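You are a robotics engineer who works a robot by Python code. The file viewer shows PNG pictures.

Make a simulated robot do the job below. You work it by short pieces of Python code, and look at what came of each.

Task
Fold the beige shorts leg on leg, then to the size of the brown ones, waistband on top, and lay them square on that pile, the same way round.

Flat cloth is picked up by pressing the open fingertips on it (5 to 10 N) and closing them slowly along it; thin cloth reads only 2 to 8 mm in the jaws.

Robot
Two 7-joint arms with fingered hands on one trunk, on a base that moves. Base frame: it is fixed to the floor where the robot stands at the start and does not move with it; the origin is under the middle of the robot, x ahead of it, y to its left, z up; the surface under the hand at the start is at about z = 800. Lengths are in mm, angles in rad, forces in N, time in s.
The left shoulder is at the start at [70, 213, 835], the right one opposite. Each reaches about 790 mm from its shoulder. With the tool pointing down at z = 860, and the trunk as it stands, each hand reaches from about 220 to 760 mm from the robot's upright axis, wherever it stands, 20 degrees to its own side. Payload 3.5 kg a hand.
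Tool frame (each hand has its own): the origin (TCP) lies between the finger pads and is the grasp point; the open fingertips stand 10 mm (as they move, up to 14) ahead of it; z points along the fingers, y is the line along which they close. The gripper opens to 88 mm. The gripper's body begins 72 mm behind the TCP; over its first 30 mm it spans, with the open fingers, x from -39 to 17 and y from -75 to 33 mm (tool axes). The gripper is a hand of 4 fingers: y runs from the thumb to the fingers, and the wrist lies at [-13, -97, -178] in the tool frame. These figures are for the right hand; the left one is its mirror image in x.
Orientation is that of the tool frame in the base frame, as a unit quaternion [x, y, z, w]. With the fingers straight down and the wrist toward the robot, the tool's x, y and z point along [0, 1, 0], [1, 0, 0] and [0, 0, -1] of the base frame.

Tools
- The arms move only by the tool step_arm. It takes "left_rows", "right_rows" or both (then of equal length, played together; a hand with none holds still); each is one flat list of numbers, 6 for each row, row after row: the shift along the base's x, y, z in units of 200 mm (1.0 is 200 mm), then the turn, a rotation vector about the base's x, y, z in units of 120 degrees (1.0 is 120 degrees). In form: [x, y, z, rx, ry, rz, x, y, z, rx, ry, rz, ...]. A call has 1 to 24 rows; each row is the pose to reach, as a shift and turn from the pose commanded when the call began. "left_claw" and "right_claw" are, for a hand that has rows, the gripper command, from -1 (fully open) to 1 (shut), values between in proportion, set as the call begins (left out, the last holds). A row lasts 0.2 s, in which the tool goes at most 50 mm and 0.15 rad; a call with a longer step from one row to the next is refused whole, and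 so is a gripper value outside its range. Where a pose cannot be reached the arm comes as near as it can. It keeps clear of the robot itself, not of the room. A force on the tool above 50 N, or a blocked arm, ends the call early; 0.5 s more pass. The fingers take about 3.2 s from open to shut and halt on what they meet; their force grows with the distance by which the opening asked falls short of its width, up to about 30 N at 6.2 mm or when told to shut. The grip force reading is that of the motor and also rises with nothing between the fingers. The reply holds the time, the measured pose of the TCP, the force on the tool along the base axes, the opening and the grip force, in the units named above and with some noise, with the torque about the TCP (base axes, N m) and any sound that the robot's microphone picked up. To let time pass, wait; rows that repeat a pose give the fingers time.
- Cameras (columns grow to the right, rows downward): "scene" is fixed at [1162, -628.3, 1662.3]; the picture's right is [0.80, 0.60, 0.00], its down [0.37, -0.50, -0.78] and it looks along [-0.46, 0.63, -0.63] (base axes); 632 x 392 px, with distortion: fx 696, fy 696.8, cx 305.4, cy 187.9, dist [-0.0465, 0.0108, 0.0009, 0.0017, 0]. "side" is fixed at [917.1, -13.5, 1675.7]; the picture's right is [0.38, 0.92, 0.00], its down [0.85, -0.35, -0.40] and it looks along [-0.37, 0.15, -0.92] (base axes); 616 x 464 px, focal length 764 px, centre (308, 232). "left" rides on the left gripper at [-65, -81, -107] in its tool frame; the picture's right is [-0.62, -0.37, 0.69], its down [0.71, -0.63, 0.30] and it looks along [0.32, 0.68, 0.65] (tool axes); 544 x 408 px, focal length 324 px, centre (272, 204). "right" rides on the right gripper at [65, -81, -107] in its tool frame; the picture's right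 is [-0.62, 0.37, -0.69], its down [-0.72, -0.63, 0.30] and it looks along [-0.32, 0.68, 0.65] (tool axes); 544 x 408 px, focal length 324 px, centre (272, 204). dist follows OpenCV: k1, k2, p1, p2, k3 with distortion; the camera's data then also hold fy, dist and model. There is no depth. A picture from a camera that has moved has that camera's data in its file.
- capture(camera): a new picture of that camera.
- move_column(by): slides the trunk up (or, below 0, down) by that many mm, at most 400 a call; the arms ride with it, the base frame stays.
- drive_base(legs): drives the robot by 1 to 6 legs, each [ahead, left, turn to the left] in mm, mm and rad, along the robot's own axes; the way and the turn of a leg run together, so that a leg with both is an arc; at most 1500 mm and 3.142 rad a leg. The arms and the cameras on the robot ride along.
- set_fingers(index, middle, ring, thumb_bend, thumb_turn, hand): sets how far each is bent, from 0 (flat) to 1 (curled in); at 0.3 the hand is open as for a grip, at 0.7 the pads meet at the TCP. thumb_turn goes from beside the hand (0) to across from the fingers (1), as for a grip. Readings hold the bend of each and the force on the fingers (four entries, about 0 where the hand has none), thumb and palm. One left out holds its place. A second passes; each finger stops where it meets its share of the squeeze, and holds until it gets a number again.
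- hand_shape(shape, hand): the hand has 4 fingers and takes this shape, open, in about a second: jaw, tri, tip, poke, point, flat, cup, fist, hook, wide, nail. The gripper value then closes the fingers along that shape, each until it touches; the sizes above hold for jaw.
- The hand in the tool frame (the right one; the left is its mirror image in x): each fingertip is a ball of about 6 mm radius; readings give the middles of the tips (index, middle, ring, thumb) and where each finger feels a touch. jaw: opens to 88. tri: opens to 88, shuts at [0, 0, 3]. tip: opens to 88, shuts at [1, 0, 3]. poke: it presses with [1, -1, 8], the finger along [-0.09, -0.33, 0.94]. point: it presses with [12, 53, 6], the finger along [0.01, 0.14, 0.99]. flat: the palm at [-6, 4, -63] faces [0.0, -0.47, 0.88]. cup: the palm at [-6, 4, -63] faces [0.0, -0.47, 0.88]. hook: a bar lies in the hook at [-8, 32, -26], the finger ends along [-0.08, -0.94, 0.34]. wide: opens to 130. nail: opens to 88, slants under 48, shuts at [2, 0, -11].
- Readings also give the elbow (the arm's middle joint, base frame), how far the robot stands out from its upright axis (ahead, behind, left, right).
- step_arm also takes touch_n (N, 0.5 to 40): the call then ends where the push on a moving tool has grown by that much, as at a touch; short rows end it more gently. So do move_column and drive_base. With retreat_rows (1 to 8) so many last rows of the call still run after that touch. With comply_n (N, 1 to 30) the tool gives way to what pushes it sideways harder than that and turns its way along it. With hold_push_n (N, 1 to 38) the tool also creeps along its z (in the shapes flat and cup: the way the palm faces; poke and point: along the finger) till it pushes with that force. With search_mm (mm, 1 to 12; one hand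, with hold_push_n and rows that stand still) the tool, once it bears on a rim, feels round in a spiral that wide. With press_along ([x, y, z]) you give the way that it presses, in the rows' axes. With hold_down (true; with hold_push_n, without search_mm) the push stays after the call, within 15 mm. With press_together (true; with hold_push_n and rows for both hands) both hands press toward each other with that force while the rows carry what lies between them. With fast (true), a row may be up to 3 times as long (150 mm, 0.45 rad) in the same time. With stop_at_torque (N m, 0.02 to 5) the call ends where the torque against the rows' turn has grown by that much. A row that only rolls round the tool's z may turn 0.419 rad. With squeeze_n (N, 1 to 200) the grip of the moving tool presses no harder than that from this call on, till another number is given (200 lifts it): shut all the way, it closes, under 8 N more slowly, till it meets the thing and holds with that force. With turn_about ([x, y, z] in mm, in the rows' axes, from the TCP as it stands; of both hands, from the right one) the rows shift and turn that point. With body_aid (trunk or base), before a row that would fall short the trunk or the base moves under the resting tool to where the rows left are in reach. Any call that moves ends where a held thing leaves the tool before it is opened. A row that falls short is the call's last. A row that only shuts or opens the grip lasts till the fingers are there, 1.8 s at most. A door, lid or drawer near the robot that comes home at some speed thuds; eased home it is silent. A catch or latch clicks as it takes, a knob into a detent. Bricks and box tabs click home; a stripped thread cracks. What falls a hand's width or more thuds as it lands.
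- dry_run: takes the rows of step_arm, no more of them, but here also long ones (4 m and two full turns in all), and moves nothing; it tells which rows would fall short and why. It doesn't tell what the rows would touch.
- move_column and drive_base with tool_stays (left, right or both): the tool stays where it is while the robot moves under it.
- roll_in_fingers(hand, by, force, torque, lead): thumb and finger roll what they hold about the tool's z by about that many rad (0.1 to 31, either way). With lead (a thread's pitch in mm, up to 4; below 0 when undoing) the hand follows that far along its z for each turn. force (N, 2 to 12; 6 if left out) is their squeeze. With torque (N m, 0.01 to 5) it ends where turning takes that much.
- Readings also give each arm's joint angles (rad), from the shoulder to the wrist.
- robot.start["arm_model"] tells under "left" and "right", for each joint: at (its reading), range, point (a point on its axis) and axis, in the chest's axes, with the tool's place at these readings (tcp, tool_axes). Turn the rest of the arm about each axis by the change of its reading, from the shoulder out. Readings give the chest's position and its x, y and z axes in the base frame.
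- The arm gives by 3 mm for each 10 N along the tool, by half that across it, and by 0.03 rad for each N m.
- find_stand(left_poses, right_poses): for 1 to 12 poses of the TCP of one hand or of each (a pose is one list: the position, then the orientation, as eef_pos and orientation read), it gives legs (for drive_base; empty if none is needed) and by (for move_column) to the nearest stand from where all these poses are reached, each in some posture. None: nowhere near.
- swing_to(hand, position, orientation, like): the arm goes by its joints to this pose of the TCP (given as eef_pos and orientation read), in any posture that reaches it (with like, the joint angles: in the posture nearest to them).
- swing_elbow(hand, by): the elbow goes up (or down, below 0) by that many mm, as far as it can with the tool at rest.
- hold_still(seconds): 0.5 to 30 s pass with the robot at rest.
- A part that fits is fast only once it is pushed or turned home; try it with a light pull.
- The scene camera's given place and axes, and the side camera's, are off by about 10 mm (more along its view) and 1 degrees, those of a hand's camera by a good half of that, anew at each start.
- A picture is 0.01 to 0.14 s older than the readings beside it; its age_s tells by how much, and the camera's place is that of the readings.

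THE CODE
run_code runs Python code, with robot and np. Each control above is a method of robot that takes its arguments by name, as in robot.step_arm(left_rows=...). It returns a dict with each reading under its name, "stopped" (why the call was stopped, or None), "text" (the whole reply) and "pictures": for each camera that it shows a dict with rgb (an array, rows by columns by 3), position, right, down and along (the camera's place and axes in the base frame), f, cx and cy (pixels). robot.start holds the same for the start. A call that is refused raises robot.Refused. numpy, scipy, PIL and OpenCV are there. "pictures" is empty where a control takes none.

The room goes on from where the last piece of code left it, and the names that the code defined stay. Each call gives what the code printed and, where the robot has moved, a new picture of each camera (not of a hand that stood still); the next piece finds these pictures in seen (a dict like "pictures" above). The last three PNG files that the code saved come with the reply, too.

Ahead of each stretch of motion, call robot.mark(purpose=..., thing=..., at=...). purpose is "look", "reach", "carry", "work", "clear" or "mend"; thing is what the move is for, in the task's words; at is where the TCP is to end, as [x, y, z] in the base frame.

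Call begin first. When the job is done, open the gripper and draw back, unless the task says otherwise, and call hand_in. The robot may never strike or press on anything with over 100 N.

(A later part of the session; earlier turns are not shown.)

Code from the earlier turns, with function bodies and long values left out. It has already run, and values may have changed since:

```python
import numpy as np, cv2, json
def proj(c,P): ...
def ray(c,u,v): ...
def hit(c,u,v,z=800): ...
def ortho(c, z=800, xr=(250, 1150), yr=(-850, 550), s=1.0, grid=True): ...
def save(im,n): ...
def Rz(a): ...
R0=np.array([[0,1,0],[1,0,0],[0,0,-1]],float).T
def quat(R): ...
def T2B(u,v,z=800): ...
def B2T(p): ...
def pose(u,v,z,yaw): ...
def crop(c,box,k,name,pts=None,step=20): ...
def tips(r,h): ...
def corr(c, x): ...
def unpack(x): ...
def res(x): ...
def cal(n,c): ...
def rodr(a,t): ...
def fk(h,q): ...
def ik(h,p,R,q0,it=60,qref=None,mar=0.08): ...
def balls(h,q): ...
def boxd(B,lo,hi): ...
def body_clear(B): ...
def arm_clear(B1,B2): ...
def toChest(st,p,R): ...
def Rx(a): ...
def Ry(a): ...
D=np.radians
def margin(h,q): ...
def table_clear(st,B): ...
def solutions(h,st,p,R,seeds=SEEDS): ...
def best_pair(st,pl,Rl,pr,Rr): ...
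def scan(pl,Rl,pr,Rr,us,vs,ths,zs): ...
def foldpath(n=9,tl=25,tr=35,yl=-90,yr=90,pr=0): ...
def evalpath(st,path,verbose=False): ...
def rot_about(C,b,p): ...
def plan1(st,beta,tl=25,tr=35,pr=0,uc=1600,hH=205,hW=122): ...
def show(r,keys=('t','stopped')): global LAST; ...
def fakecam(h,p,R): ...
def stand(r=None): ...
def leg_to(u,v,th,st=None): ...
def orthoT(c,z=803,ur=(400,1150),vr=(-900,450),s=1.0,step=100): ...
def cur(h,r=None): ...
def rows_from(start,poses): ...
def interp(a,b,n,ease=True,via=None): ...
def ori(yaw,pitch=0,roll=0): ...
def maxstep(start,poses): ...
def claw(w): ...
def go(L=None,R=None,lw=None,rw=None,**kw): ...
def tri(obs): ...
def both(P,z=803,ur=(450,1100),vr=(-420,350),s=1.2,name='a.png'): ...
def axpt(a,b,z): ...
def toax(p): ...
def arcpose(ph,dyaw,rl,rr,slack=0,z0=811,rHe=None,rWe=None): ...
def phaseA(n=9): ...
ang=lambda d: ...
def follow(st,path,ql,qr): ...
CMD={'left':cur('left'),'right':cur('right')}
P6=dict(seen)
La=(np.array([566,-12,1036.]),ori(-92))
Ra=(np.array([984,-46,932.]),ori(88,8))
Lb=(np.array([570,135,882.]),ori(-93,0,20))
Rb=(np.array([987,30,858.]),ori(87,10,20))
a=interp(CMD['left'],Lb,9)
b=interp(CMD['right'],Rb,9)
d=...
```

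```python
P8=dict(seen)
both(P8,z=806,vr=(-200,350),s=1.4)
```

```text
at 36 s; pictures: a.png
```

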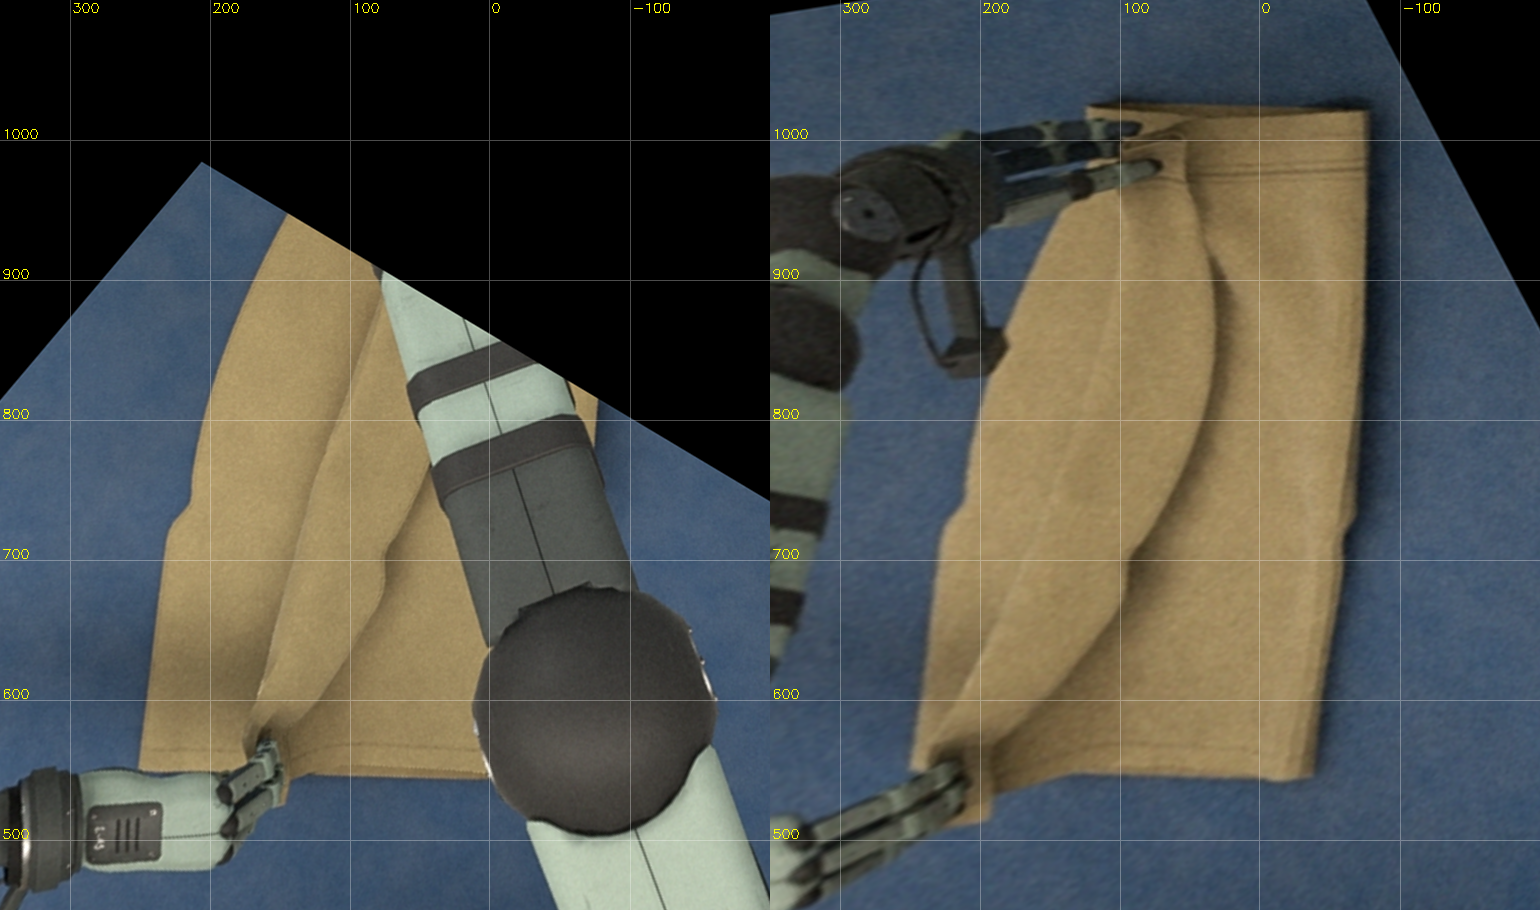

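```python
Lc=(np.array([573,186,823.]),ori(-93,0,15)); Rc=(np.array([989,57,823.]),ori(87,10,15))
r=go(interp(CMD['left'],Lc,5),interp(CMD['right'],Rc,5))
P9={k:robot.capture(camera=k)['pictures'][k] for k in('scene','side')}
r=go([Lc],[Rc],lw=36,rw=36)
```

```text
t 37.9 stopped None
left T [574.2 188.  823.6] F [1.1, -1.4, 1.2] w 0.0 g 29.8 q [ 1.91  0.39  0.34  1.83 -0.3  -0.68 -2.11]
right T [989.2  57.8 822.7] F [-0.2, -0.1, 0.7] w 0.0 g 29.9 q [ 1.74  0.19  0.15  0.84 -0.16 -0.61 -1.19]
chest T [ 300.5  -43.9 1152.8] head 28.0 [298.7, 0.5, 0.639]
["left joints allow a turn about the tool's z of: [1.396, -1.745]", "right joints allow a turn about the tool's z of: [1.745, -0.175]"]
t 39.2 stopped None
left T [574.  188.4 823.1] F [0.1, -0.4, -0.1] w 36.7 g 0.1 q [ 1.91  0.39  0.34  1.83 -0.3  -0.68 -2.11]
right T [989.5  58.6 822.7] F [0.1, 0.1, 0.0] w 36.4 g 0.0 q [ 1.74  0.19  0.15  0.84 -0.16 -0.61 -1.19]
chest T [ 300.8  -43.4 1152.7] head 28.0 [298.7, 0.6, 0.639]
["left joints allow a turn about the tool's z of: [1.396, -1.745]", "right joints allow a turn about the tool's z of: [1.745, -0.175]"]
at 39 s; pictures: scene, right, left, side
```

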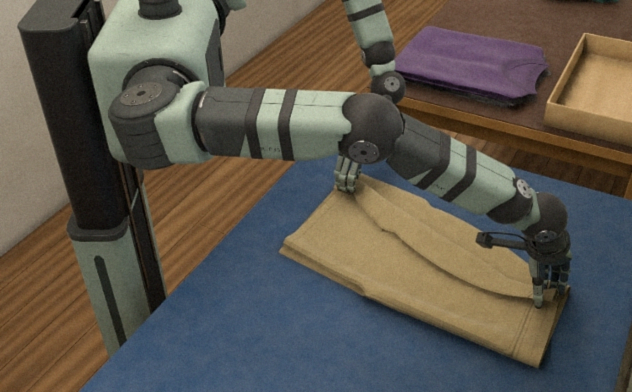

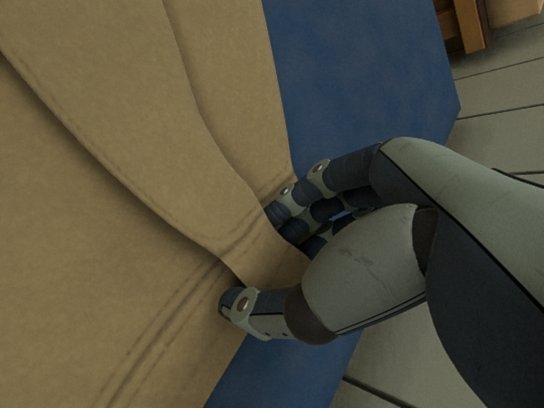

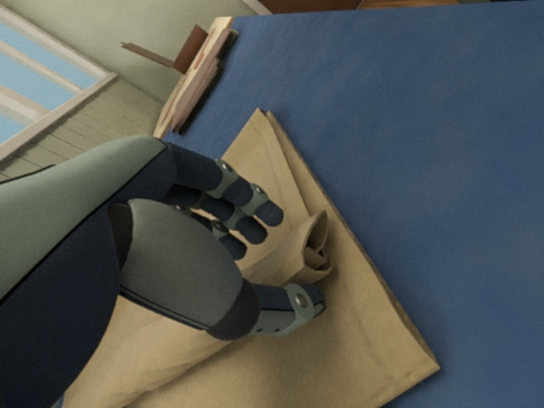

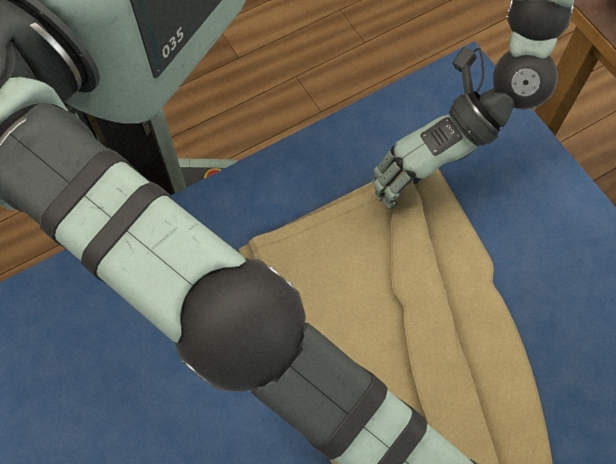

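```python
P10=dict(seen)
both(P9,z=806,vr=(-200,350),s=1.4,name='a.png'); both(P10,z=806,vr=(-200,350),s=1.4,name='b.png')
```

```text
at 39 s; pictures: a.png, b.png
```

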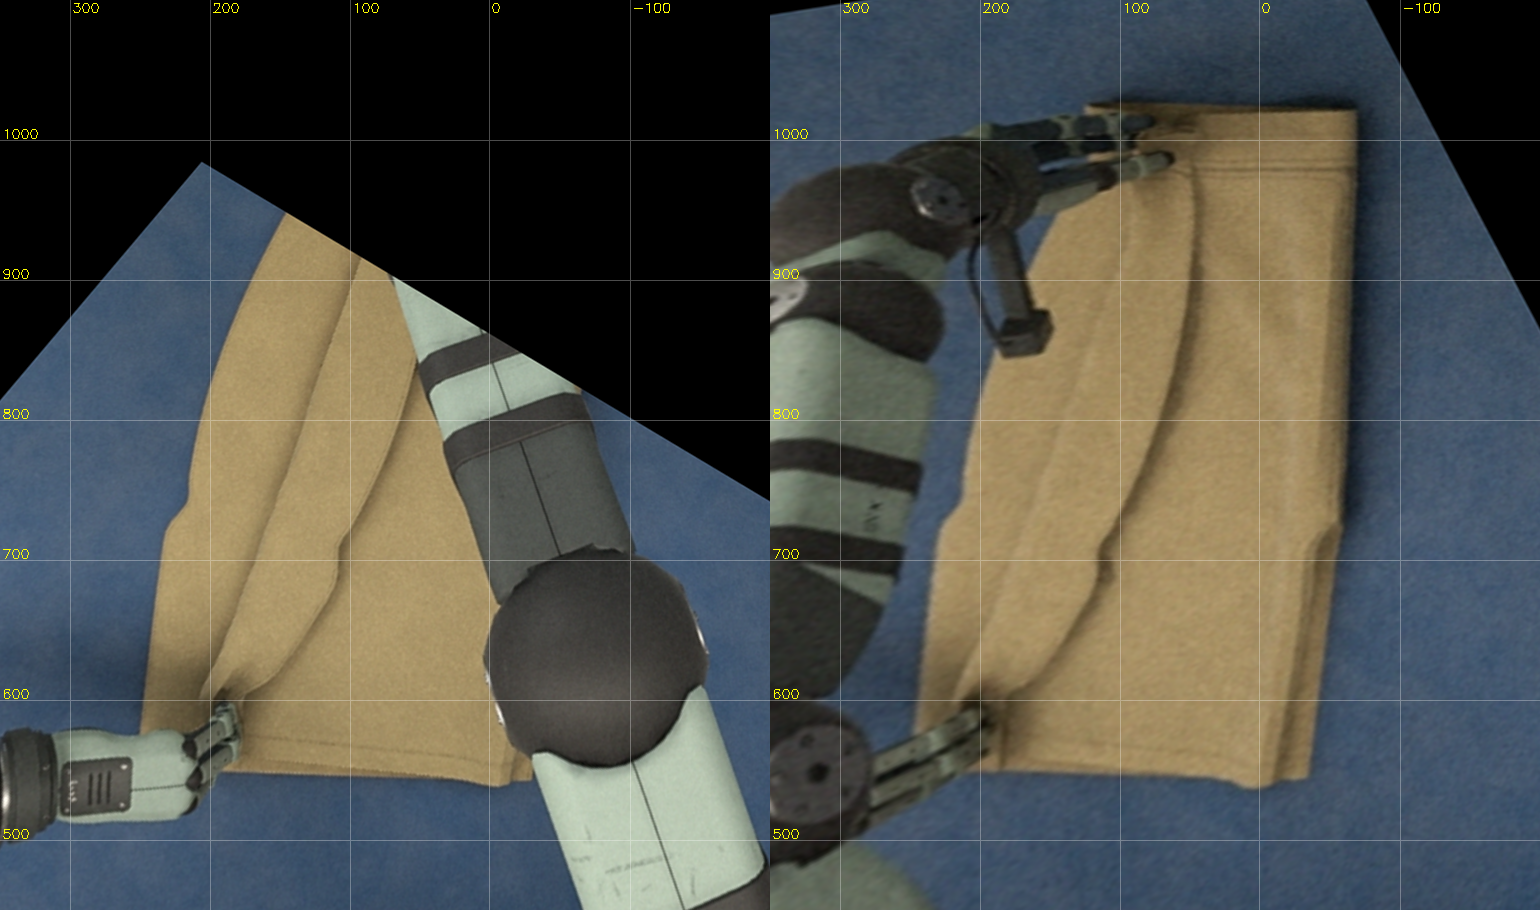

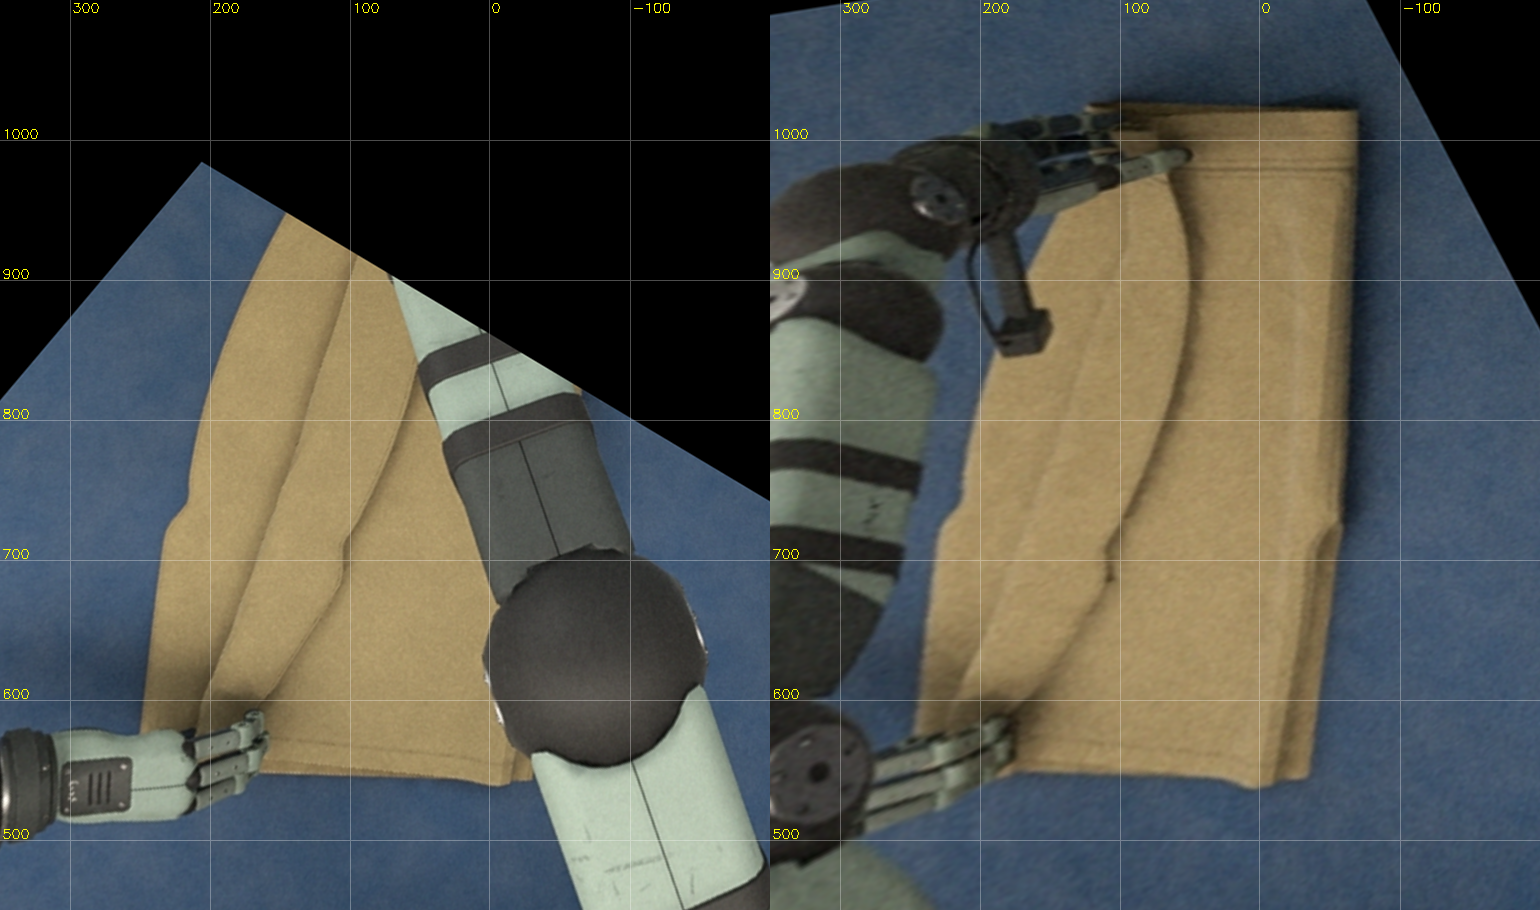

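```python
Ld=(np.array([590,243,822.]),ori(-90,0,-6)); Rd=(np.array([978,118,822.]),ori(85,8,-6))
a=interp(CMD['left'],Ld,7); b=interp(CMD['right'],Rd,7)
d=robot.dry_run(left_rows=rows_from(CMD['left'],a),right_rows=rows_from(CMD['right'],b)); print(d['text'].split('\n')[0:2])
robot.mark(purpose='work',thing='smooth out the turned-back edge of the beige shorts',at=T2B(*Ld[0]).tolist())
if 'every row' in d['text']:
    r=go(a,b)
```

```text
['every row is in reach', 'left fingertips at the last pose, as now bent (base frame): [[546.0, 305.0, 816.0], [560.0, 307.0, 817.0], [574.0, 308.0, 819.0], [544.0, 354.0, 823.0]]']
t 41.9 stopped None
left T [591.  245.  822.1] F [0.0, -0.7, 0.1] w 36.7 g 0.1 q [ 2.08  0.25  0.27  1.86 -0.13 -0.52 -2.04]
right T [977.6 119.7 821.5] F [0.2, -0.2, 0.0] w 36.4 g 0.0 q [ 1.64  0.3   0.37  0.83 -0.36 -0.46 -1.15]
chest T [ 300.8  -43.6 1152.7] head 28.0 [298.7, 0.5, 0.639]
["left joints allow a turn about the tool's z of: [1.222, -1.571]", "right joints allow a turn about the tool's z of: [1.92, -0.175]"]
at 42 s; pictures: scene, right, left, side
```

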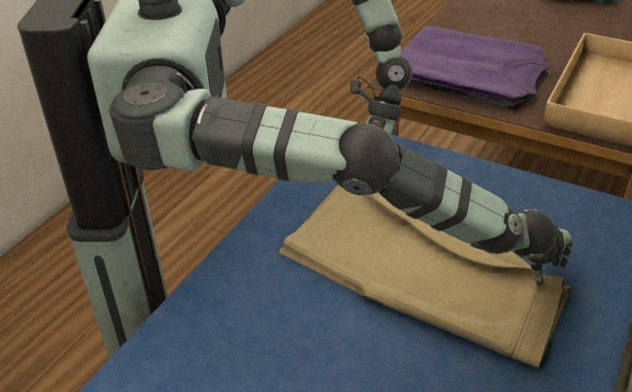

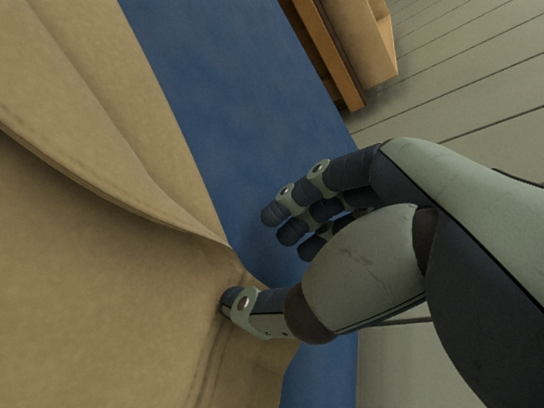

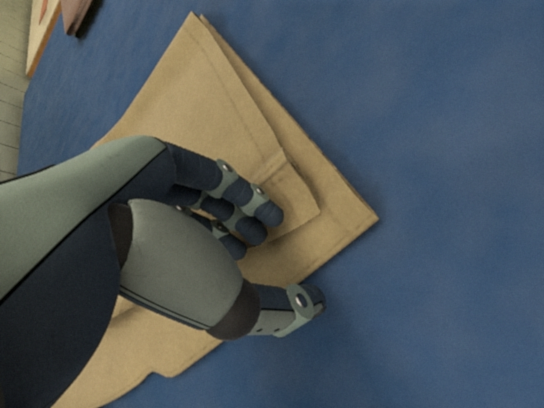

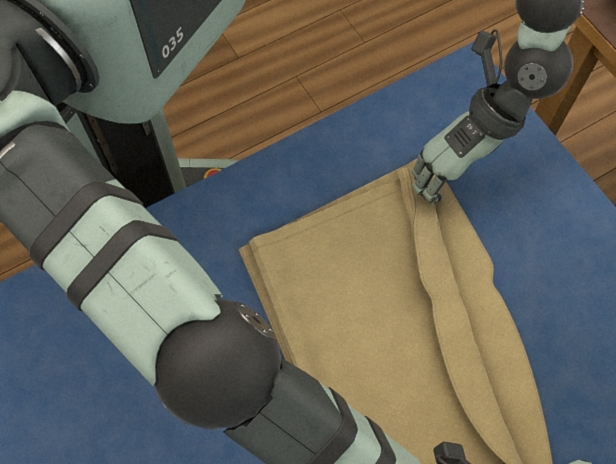

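```python
P11=dict(seen)
both(P11,z=808,vr=(-200,350),s=1.4,name='a.png')
a=crop(P11['left'],(180,100,400,320),4,None); b=crop(P11['right'],(100,130,320,350),4,None); save(np.hstack([a,b]),'b.png')
crop(P11['side'],(370,130,570,464),3,'c.png')
```

```text
at 42 s; pictures: a.png, b.png, c.png
```

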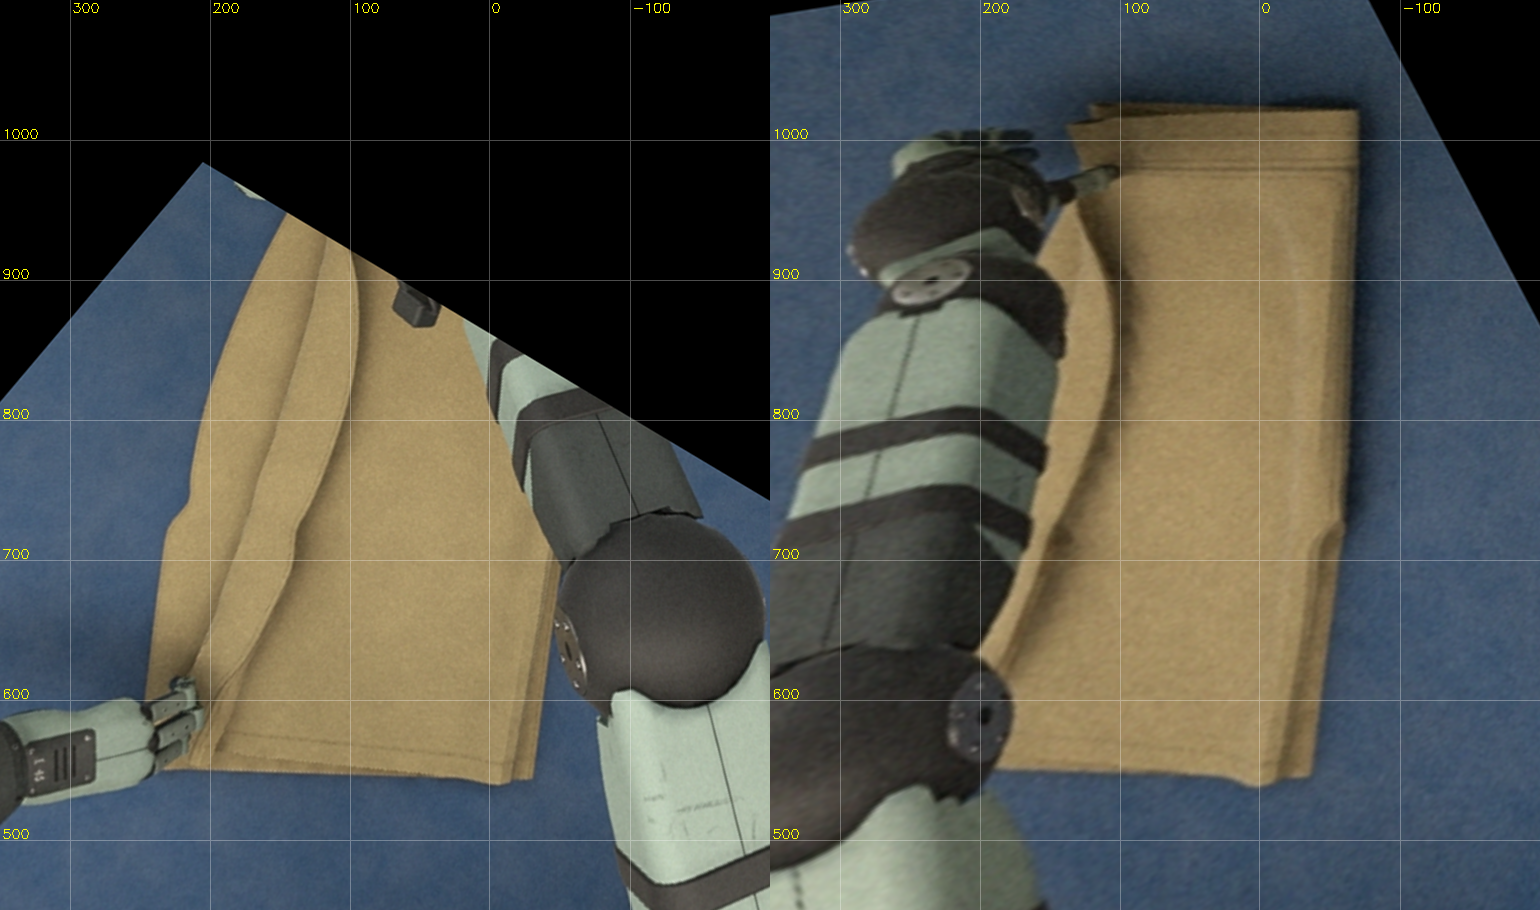

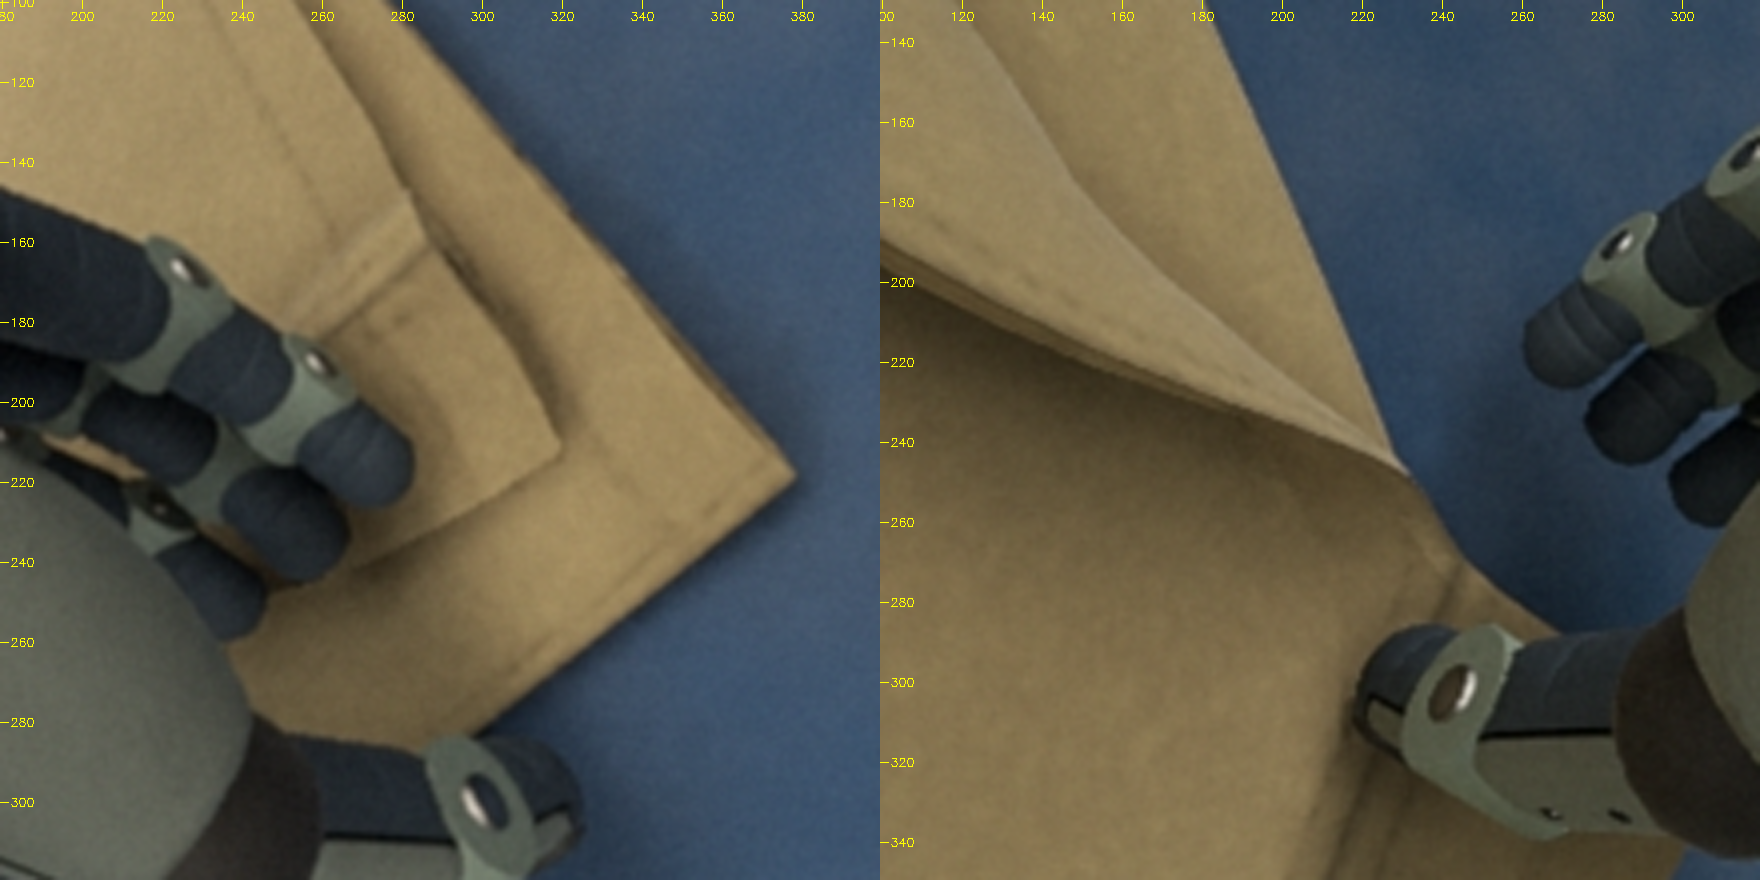

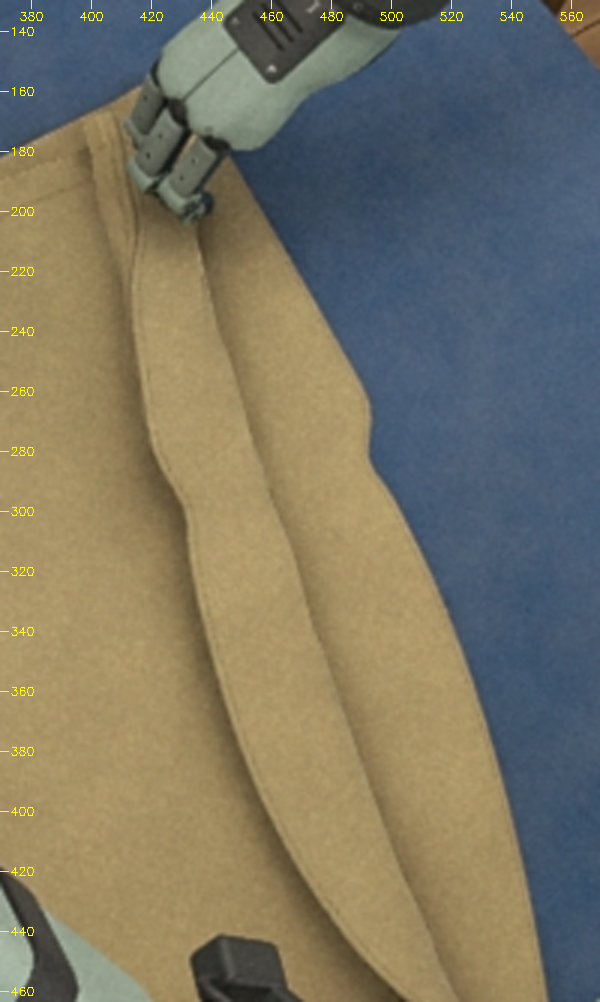

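```python
from scipy.interpolate import PchipInterpolator
def spline(pts,n,ease=True):
    pts=np.array(pts,float); s=np.r_[0,np.cumsum(np.linalg.norm(np.diff(pts,axis=0),axis=1))]; f=PchipInterpolator(s/s[-1],pts)
    t=np.arange(1,n+1)/n
    if ease: t=0.6*t+0.4*(0.5-0.5*np.cos(np.pi*t))
    return f(t),t
n=18
th,t=spline([(977,96,0),(940,116,0),(880,150,0),(800,183,0),(720,208,0),(660,226,0)],n)
b=[]
for i in range(n):
    off=min(46,24+13.7*max(0,0.2*(i+1)-0.1)); R=ori(85-10*t[i],8,-6)
    p=np.array([th[i][0],th[i][1],822.])+off*R[:,1]*[1,1,0]; b.append((p,R))
lp,t=spline([CMD['left'][0],(590,265,820),(588,285,822),(575,305,860),(550,315,930)],n)
a=[(lp[i],ori(-90+15*t[i]**2,0,-6*(1-t[i]))) for i in range(n)]
print(maxstep(CMD['right'],b),maxstep(CMD['left'],a))
d=robot.dry_run(left_rows=rows_from(CMD['left'],a),right_rows=rows_from(CMD['right'],b)); print(d['text'].split('\n')[0:1])
follow(stand(),list(zip(a,b))[1::3]+[(a[-1],b[-1])],np.array(LAST['left_joint angles']),np.array(LAST['right_joint angles']))
```

```text
(23.4, 0.012) (12.9, 0.025)
['every row is in reach']
0 0 [145. 157. 100.  74. 268.] [ 2.06  0.26  0.25  1.82 -0.14 -0.55 -2.06] [ 1.67  0.27  0.36  0.93 -0.33 -0.37 -1.14]
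0 0 [151. 149. 100.  74. 226.] [ 2.06  0.31  0.2   1.77 -0.17 -0.61 -2.09] [ 1.76  0.2   0.36  1.14 -0.26 -0.18 -1.1 ]
0 0 [155. 138. 119.  73. 173.] [ 2.12  0.37  0.17  1.8  -0.18 -0.67 -2.09] [ 1.82  0.12  0.42  1.33 -0.15  0.01 -1.04]
0 0 [159. 128. 149.  73. 124.] [ 2.24  0.44  0.14  1.86 -0.16 -0.7  -2.07] [ 1.86  0.04  0.5   1.51 -0.04  0.21 -0.95]
0 0 [165. 119. 175.  73.  92.] [ 2.34  0.5   0.12  1.93 -0.14 -0.72 -2.03] [ 1.87 -0.02  0.61  1.63  0.11  0.37 -0.85]
0 0 [170. 113. 196.  73.  72.] [ 2.44  0.56  0.1   1.98 -0.11 -0.73 -1.98] [ 1.85 -0.08  0.73  1.69  0.26  0.49 -0.76]
0 0 [172. 112. 202.  73.  65.] [ 2.46  0.57  0.1   2.   -0.1  -0.73 -1.97] [ 1.84 -0.09  0.76  1.7   0.31  0.51 -0.74]
at 42 s; pictures: scene, side
```

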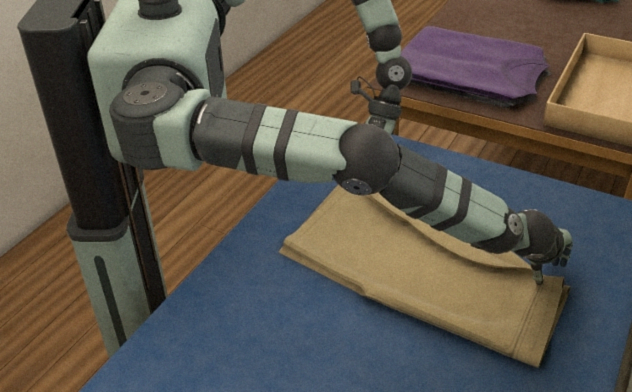

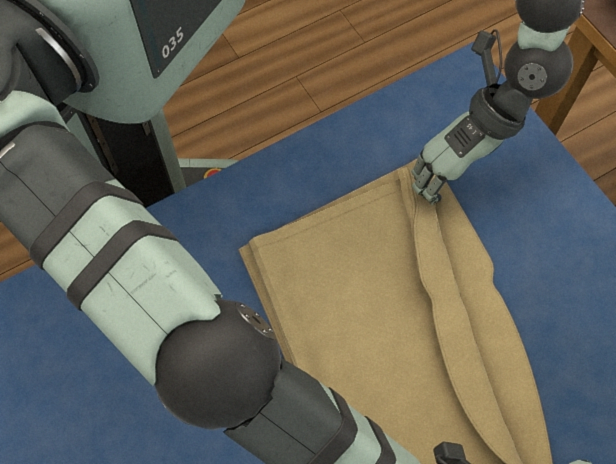

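```python
robot.mark(purpose='work',thing='smooth out the turned-back edge of the beige shorts',at=T2B(*b[12][0]).tolist())
SW=(a,b)
r=go(a[:13],b[:13],rw=80)
```

```text
t 45.7 stopped None
left T [563.4 314.2 893.3] F [0.2, -0.5, -0.2] w 36.7 g 0.1 q [ 2.32  0.48  0.1   1.92 -0.16 -0.71 -2.05]
right T [748.3 248.8 821.7] F [0.1, 0.1, -0.1] w 81.0 g 0.1 q [ 1.89 -0.03  0.56  1.61  0.05  0.33 -0.86]
chest T [ 299.9  -42.7 1153.2] head 28.0 [298.7, 0.5, 0.639]
["left joints allow a turn about the tool's z of: [1.396, -1.745]", "right joints allow a turn about the tool's z of: [1.571, -1.745]"]
at 46 s; pictures: scene, right, left, side
```

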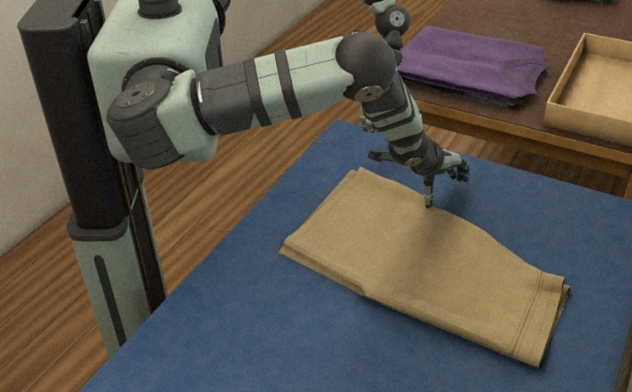

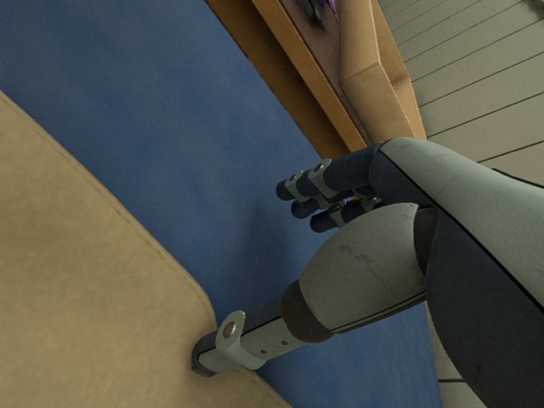

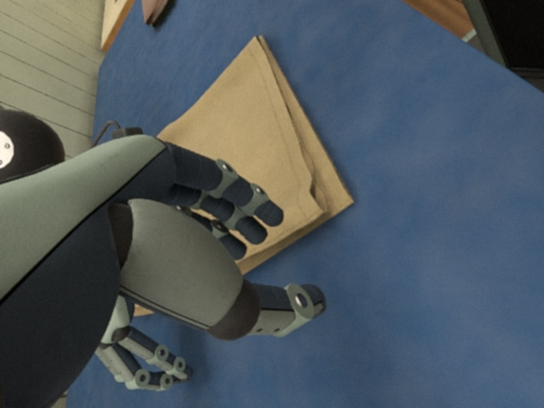

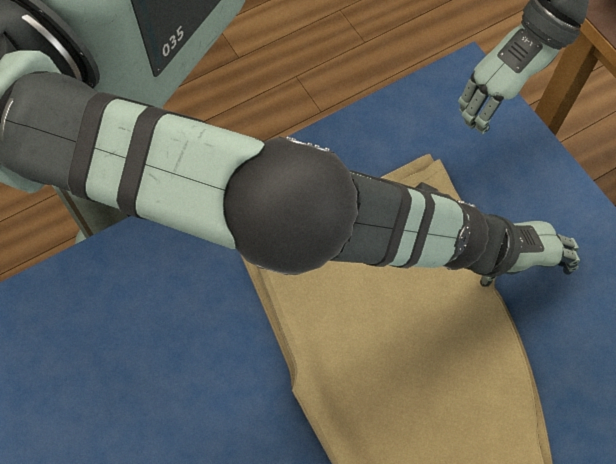

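```python
P12=dict(seen)
both(P12,z=807,vr=(-200,350),s=1.4,name='a.png')
crop(P12['left'],(200,20,380,280),4,'b.png')
save(orthoT(cal('left',P12['left']),z=807,ur=(500,750),vr=(-100,300),s=3),'c.png')
```

```text
at 46 s; pictures: a.png, b.png, c.png
```

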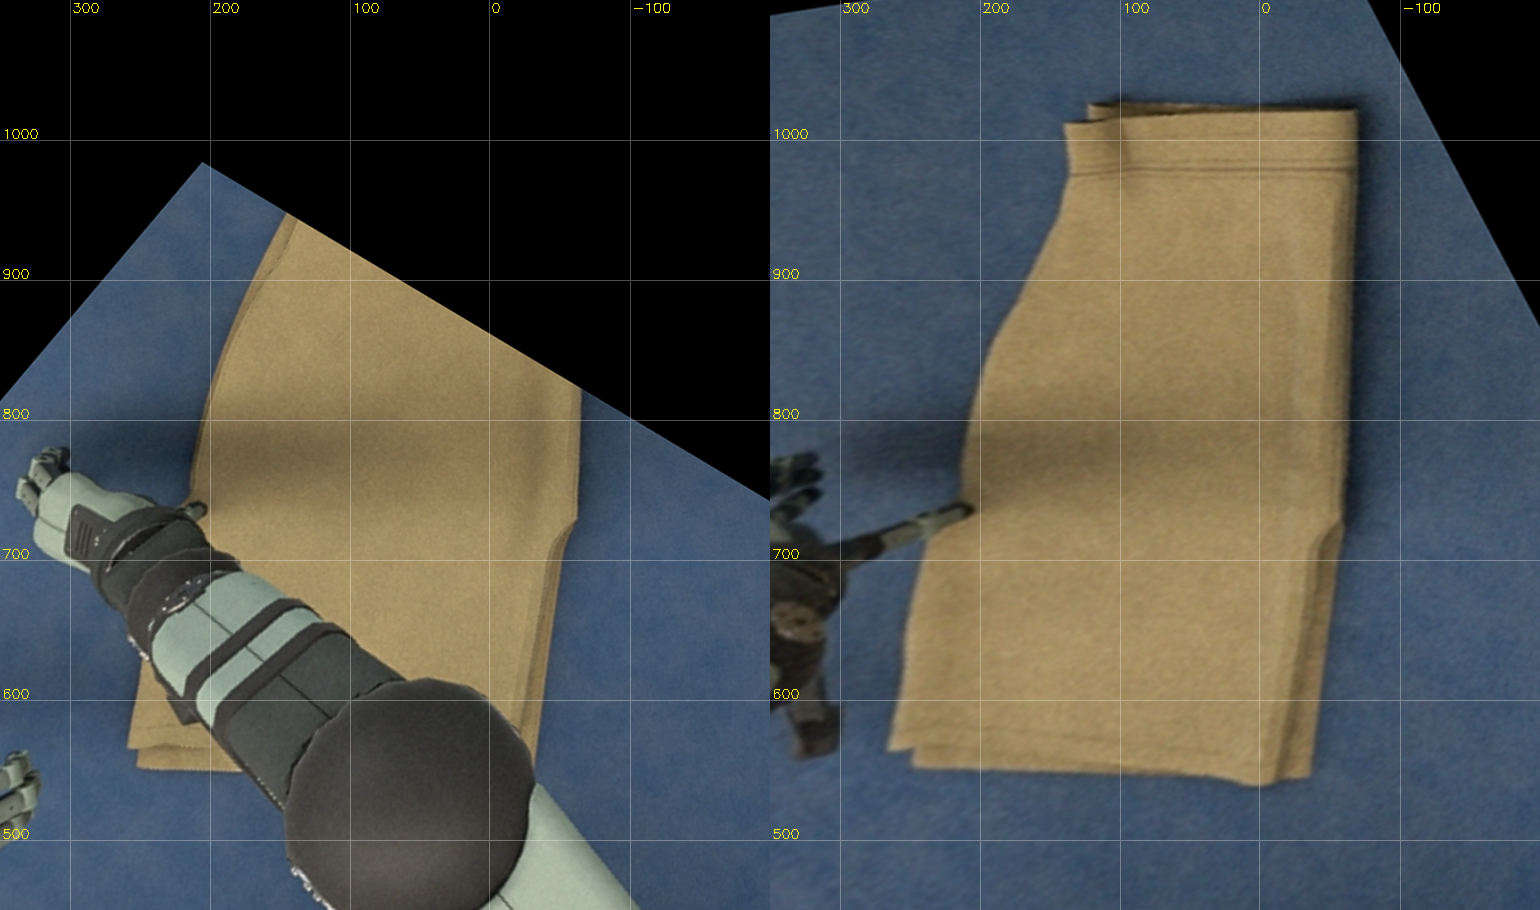

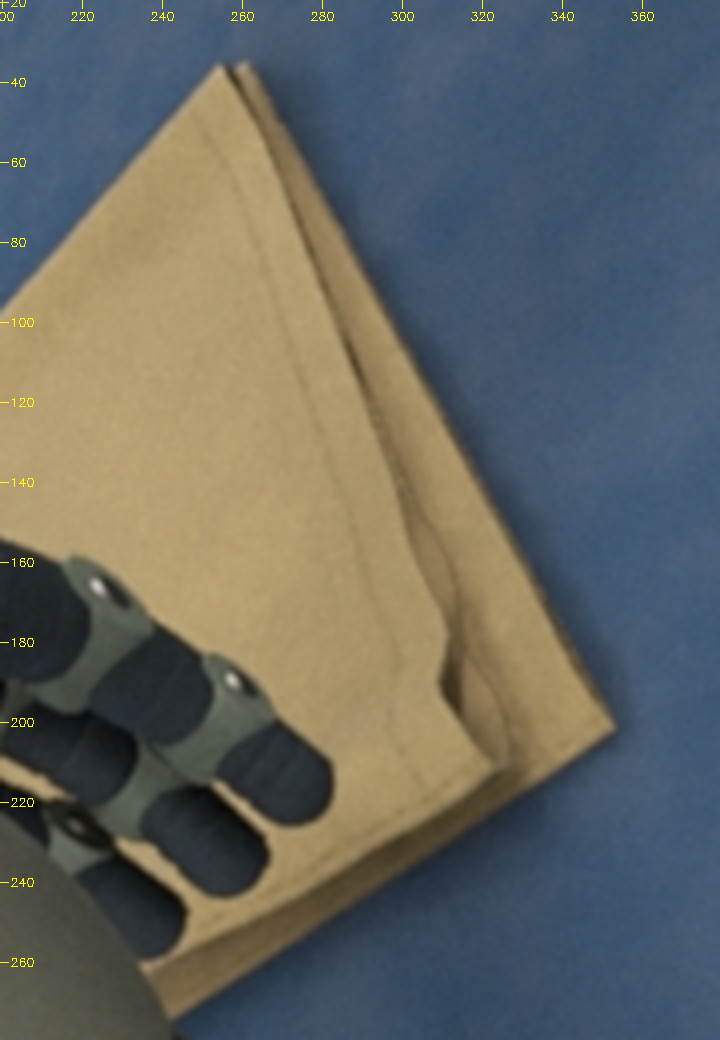

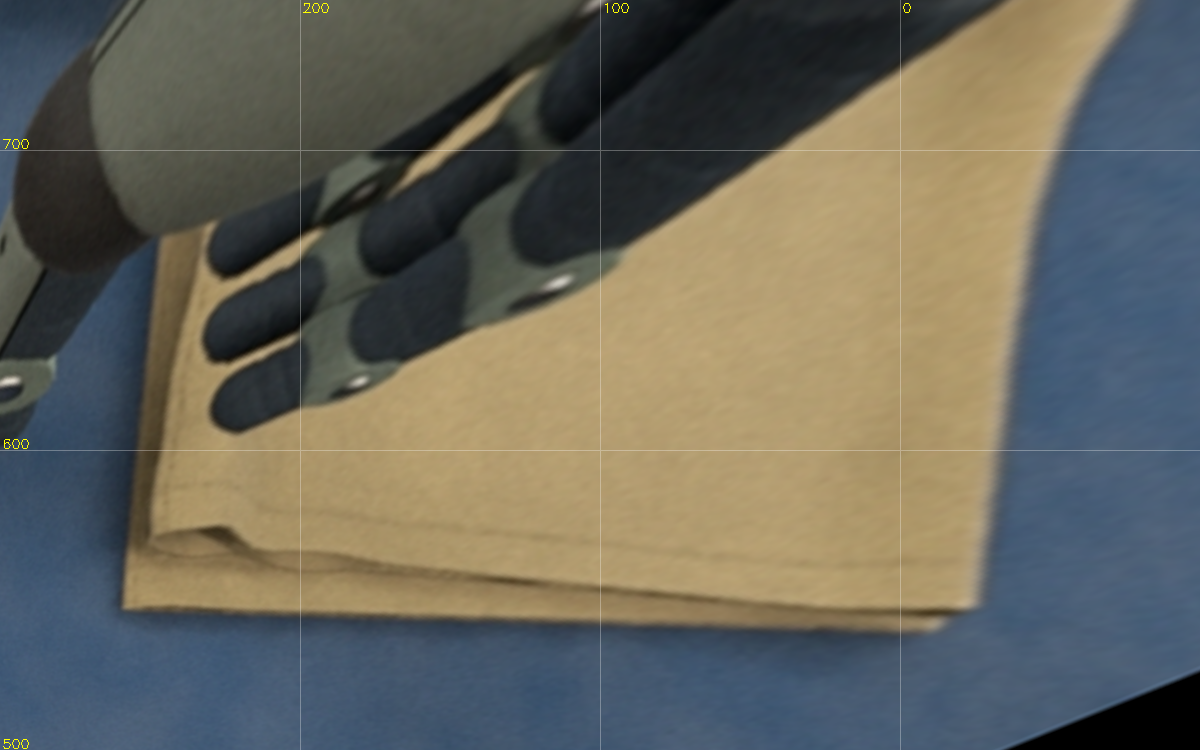

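```python
def oriL(toe=14,roll=7,pitch=0,yaw=0): return Rz(D(yaw))@Ry(-D(pitch))@Rx(-D(roll))@Rz(-D(toe))@R0
def oriR(toe=14,roll=7,pitch=0,yaw=0): return Rz(D(yaw))@Ry(-D(pitch))@Rx(D(roll))@Rz(D(toe))@R0
def depth(h,R,w=50):
    sx=1 if h=='right' else -1
    T=np.array([[4.8*sx,w/2+6,3.2],[-9.3*sx,w/2+6,2.7],[-23*sx,w/2+6,0],[0,-w/2-6,2.6]]); return (T@R.T).round(1)
print(depth('left',oriL(pitch=3)),depth('right',oriR(pitch=3)))
stB=(315,30,0.0,1153); stN=stand()
def restand(pose_,sa,sb):
    p,R=pose_; pc,Rc=toChest(sa,p,R); Q=Rz(sb[2]); return (Q@pc+[sb[0],sb[1],sb[3]],Q@Rc)
Lh=(np.array([975,97,890.]),oriL(pitch=3)); Rh=(np.array([975,-35,890.]),oriR(pitch=3))
Lh0,Rh0=restand(Lh,stB,stN),restand(Rh,stB,stN); print(Lh0[0],Rh0[0])
n=16
a=interp(CMD['left'],Lh0,n,via=(700,400,930)); b=interp(CMD['right'],Rh0,n,via=(780,240,930))
print(maxstep(CMD['left'],a),maxstep(CMD['right'],b))
ql,qr=follow(stN,list(zip(a,b))[1::2],np.array(LAST['left_joint angles']),np.array(LAST['right_joint angles']))
print()
ql,qr=follow(stB,[((np.array([u,97,z]),oriL(pitch=3)),(np.array([u,-35,z]),oriR(pitch=3))) for u,z in[(981,815),(950,900),(880,995)]],ql,qr)
stC=(145,30,0.0,1153)
ql,qr=follow(stC,[((np.array([u,97,z]),oriL(pitch=p)),(np.array([u,-35,z]),oriR(pitch=p))) for u,z,p in[(710,995,3),(650,950,8),(560,830,12),(500,830,-5)]],ql,qr)
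d=robot.dry_run(left_rows=rows_from(CMD['left'],a),right_rows=rows_from(CMD['right'],b)); print(d['text'].split('\n')[0:2])
```

```text
[[ 29.  -12.5  -0.2]
 [ 32.4   1.2  -1.2]
 [ 35.7  14.7   0.1]
 [-29.9   7.1  -5.1]] [[ 29.   12.5  -0.2]
 [ 32.4  -1.2  -1.2]
 [ 35.7 -14.7   0.1]
 [-29.9  -7.1  -5.1]]
[849.40441359 325.9698989  890.2       ] [911.3018775  209.38214671 890.2       ]
(22.0, 0.127) (14.9, 0.049)
0 0 [169. 118. 172.  93. 102.] [ 2.28  0.53  0.18  1.83 -0.13 -0.7  -1.92] [ 1.93 -0.01  0.56  1.63  0.07  0.31 -0.79]
0 0 [176. 117. 176. 115. 105.] [ 2.24  0.58  0.26  1.75 -0.1  -0.66 -1.76] [ 1.98  0.01  0.57  1.64  0.12  0.29 -0.71]
0 0 [179. 116. 179. 137. 102.] [ 2.18  0.59  0.35  1.66 -0.06 -0.57 -1.57] [ 2.03  0.03  0.58  1.63  0.16  0.25 -0.62]
0 0 [178. 117. 180. 153. 101.] [ 2.12  0.57  0.44  1.59 -0.02 -0.44 -1.36] [ 2.05  0.06  0.58  1.6   0.19  0.2  -0.54]
0 0 [172. 120. 177. 163. 101.] [ 2.05  0.51  0.53  1.53  0.05 -0.28 -1.13] [ 2.04  0.08  0.57  1.53  0.22  0.15 -0.48]
0 0 [162. 124. 173. 167.  77.] [ 1.99  0.41  0.61  1.45  0.14 -0.13 -0.9 ] [ 2.02  0.1   0.56  1.45  0.23  0.09 -0.44]
0 0 [151. 128. 165. 164.  43.] [ 1.92  0.3   0.67  1.35  0.25 -0.03 -0.7 ] [ 1.97  0.11  0.55  1.35  0.23  0.04 -0.41]
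0 0 [142. 132. 158. 158.  16.] [ 1.87  0.2   0.72  1.24  0.36  0.02 -0.55] [ 1.93  0.11  0.54  1.25  0.24 -0.01 -0.4 ]

0 0 [141. 135.  83.  83.  16.] [ 1.67  0.14  0.69  1.07  0.27  0.05 -0.59] [ 1.72  0.07  0.51  1.08  0.17  0.02 -0.44]
0 0 [143. 130. 168. 168.  16.] [ 1.94  0.24  0.72  1.41  0.38  0.09 -0.51] [ 2.01  0.14  0.54  1.41  0.25  0.06 -0.37]
0 0 [141. 123. 263. 263.  16.] [ 2.25  0.37  0.8   1.79  0.57  0.11 -0.36] [ 2.36  0.25  0.61  1.81  0.39  0.07 -0.25]
0 0 [141. 123. 263. 263.  16.] [ 2.25  0.37  0.8   1.79  0.57  0.11 -0.36] [ 2.36  0.25  0.61  1.81  0.39  0.07 -0.25]
0 0 [146. 125. 211. 211.  16.] [ 2.23  0.4   0.76  2.11  0.56  0.49 -0.26] [ 2.34  0.25  0.58  2.11  0.38  0.46 -0.17]
0 0 [109. 109.  83.  83.  16.] [ 1.89  0.26  0.59  2.29  0.4   1.12 -0.25] [ 1.98  0.08  0.49  2.28  0.38  1.1  -0.05]
0 0 [ 94.  94. 106. 106.  16.] [ 1.91  0.33  0.76  2.38  0.69  0.81 -0.01] [2.03 0.16 0.59 2.38 0.49 0.8  0.05]
['every row is in reach', 'left fingertips at the last pose, as now bent (base frame): [[816.0, 454.0, 890.0], [811.0, 467.0, 888.0], [807.0, 481.0, 890.0], [769.0, 440.0, 886.0]]']
at 46 s; pictures: scene, side
```

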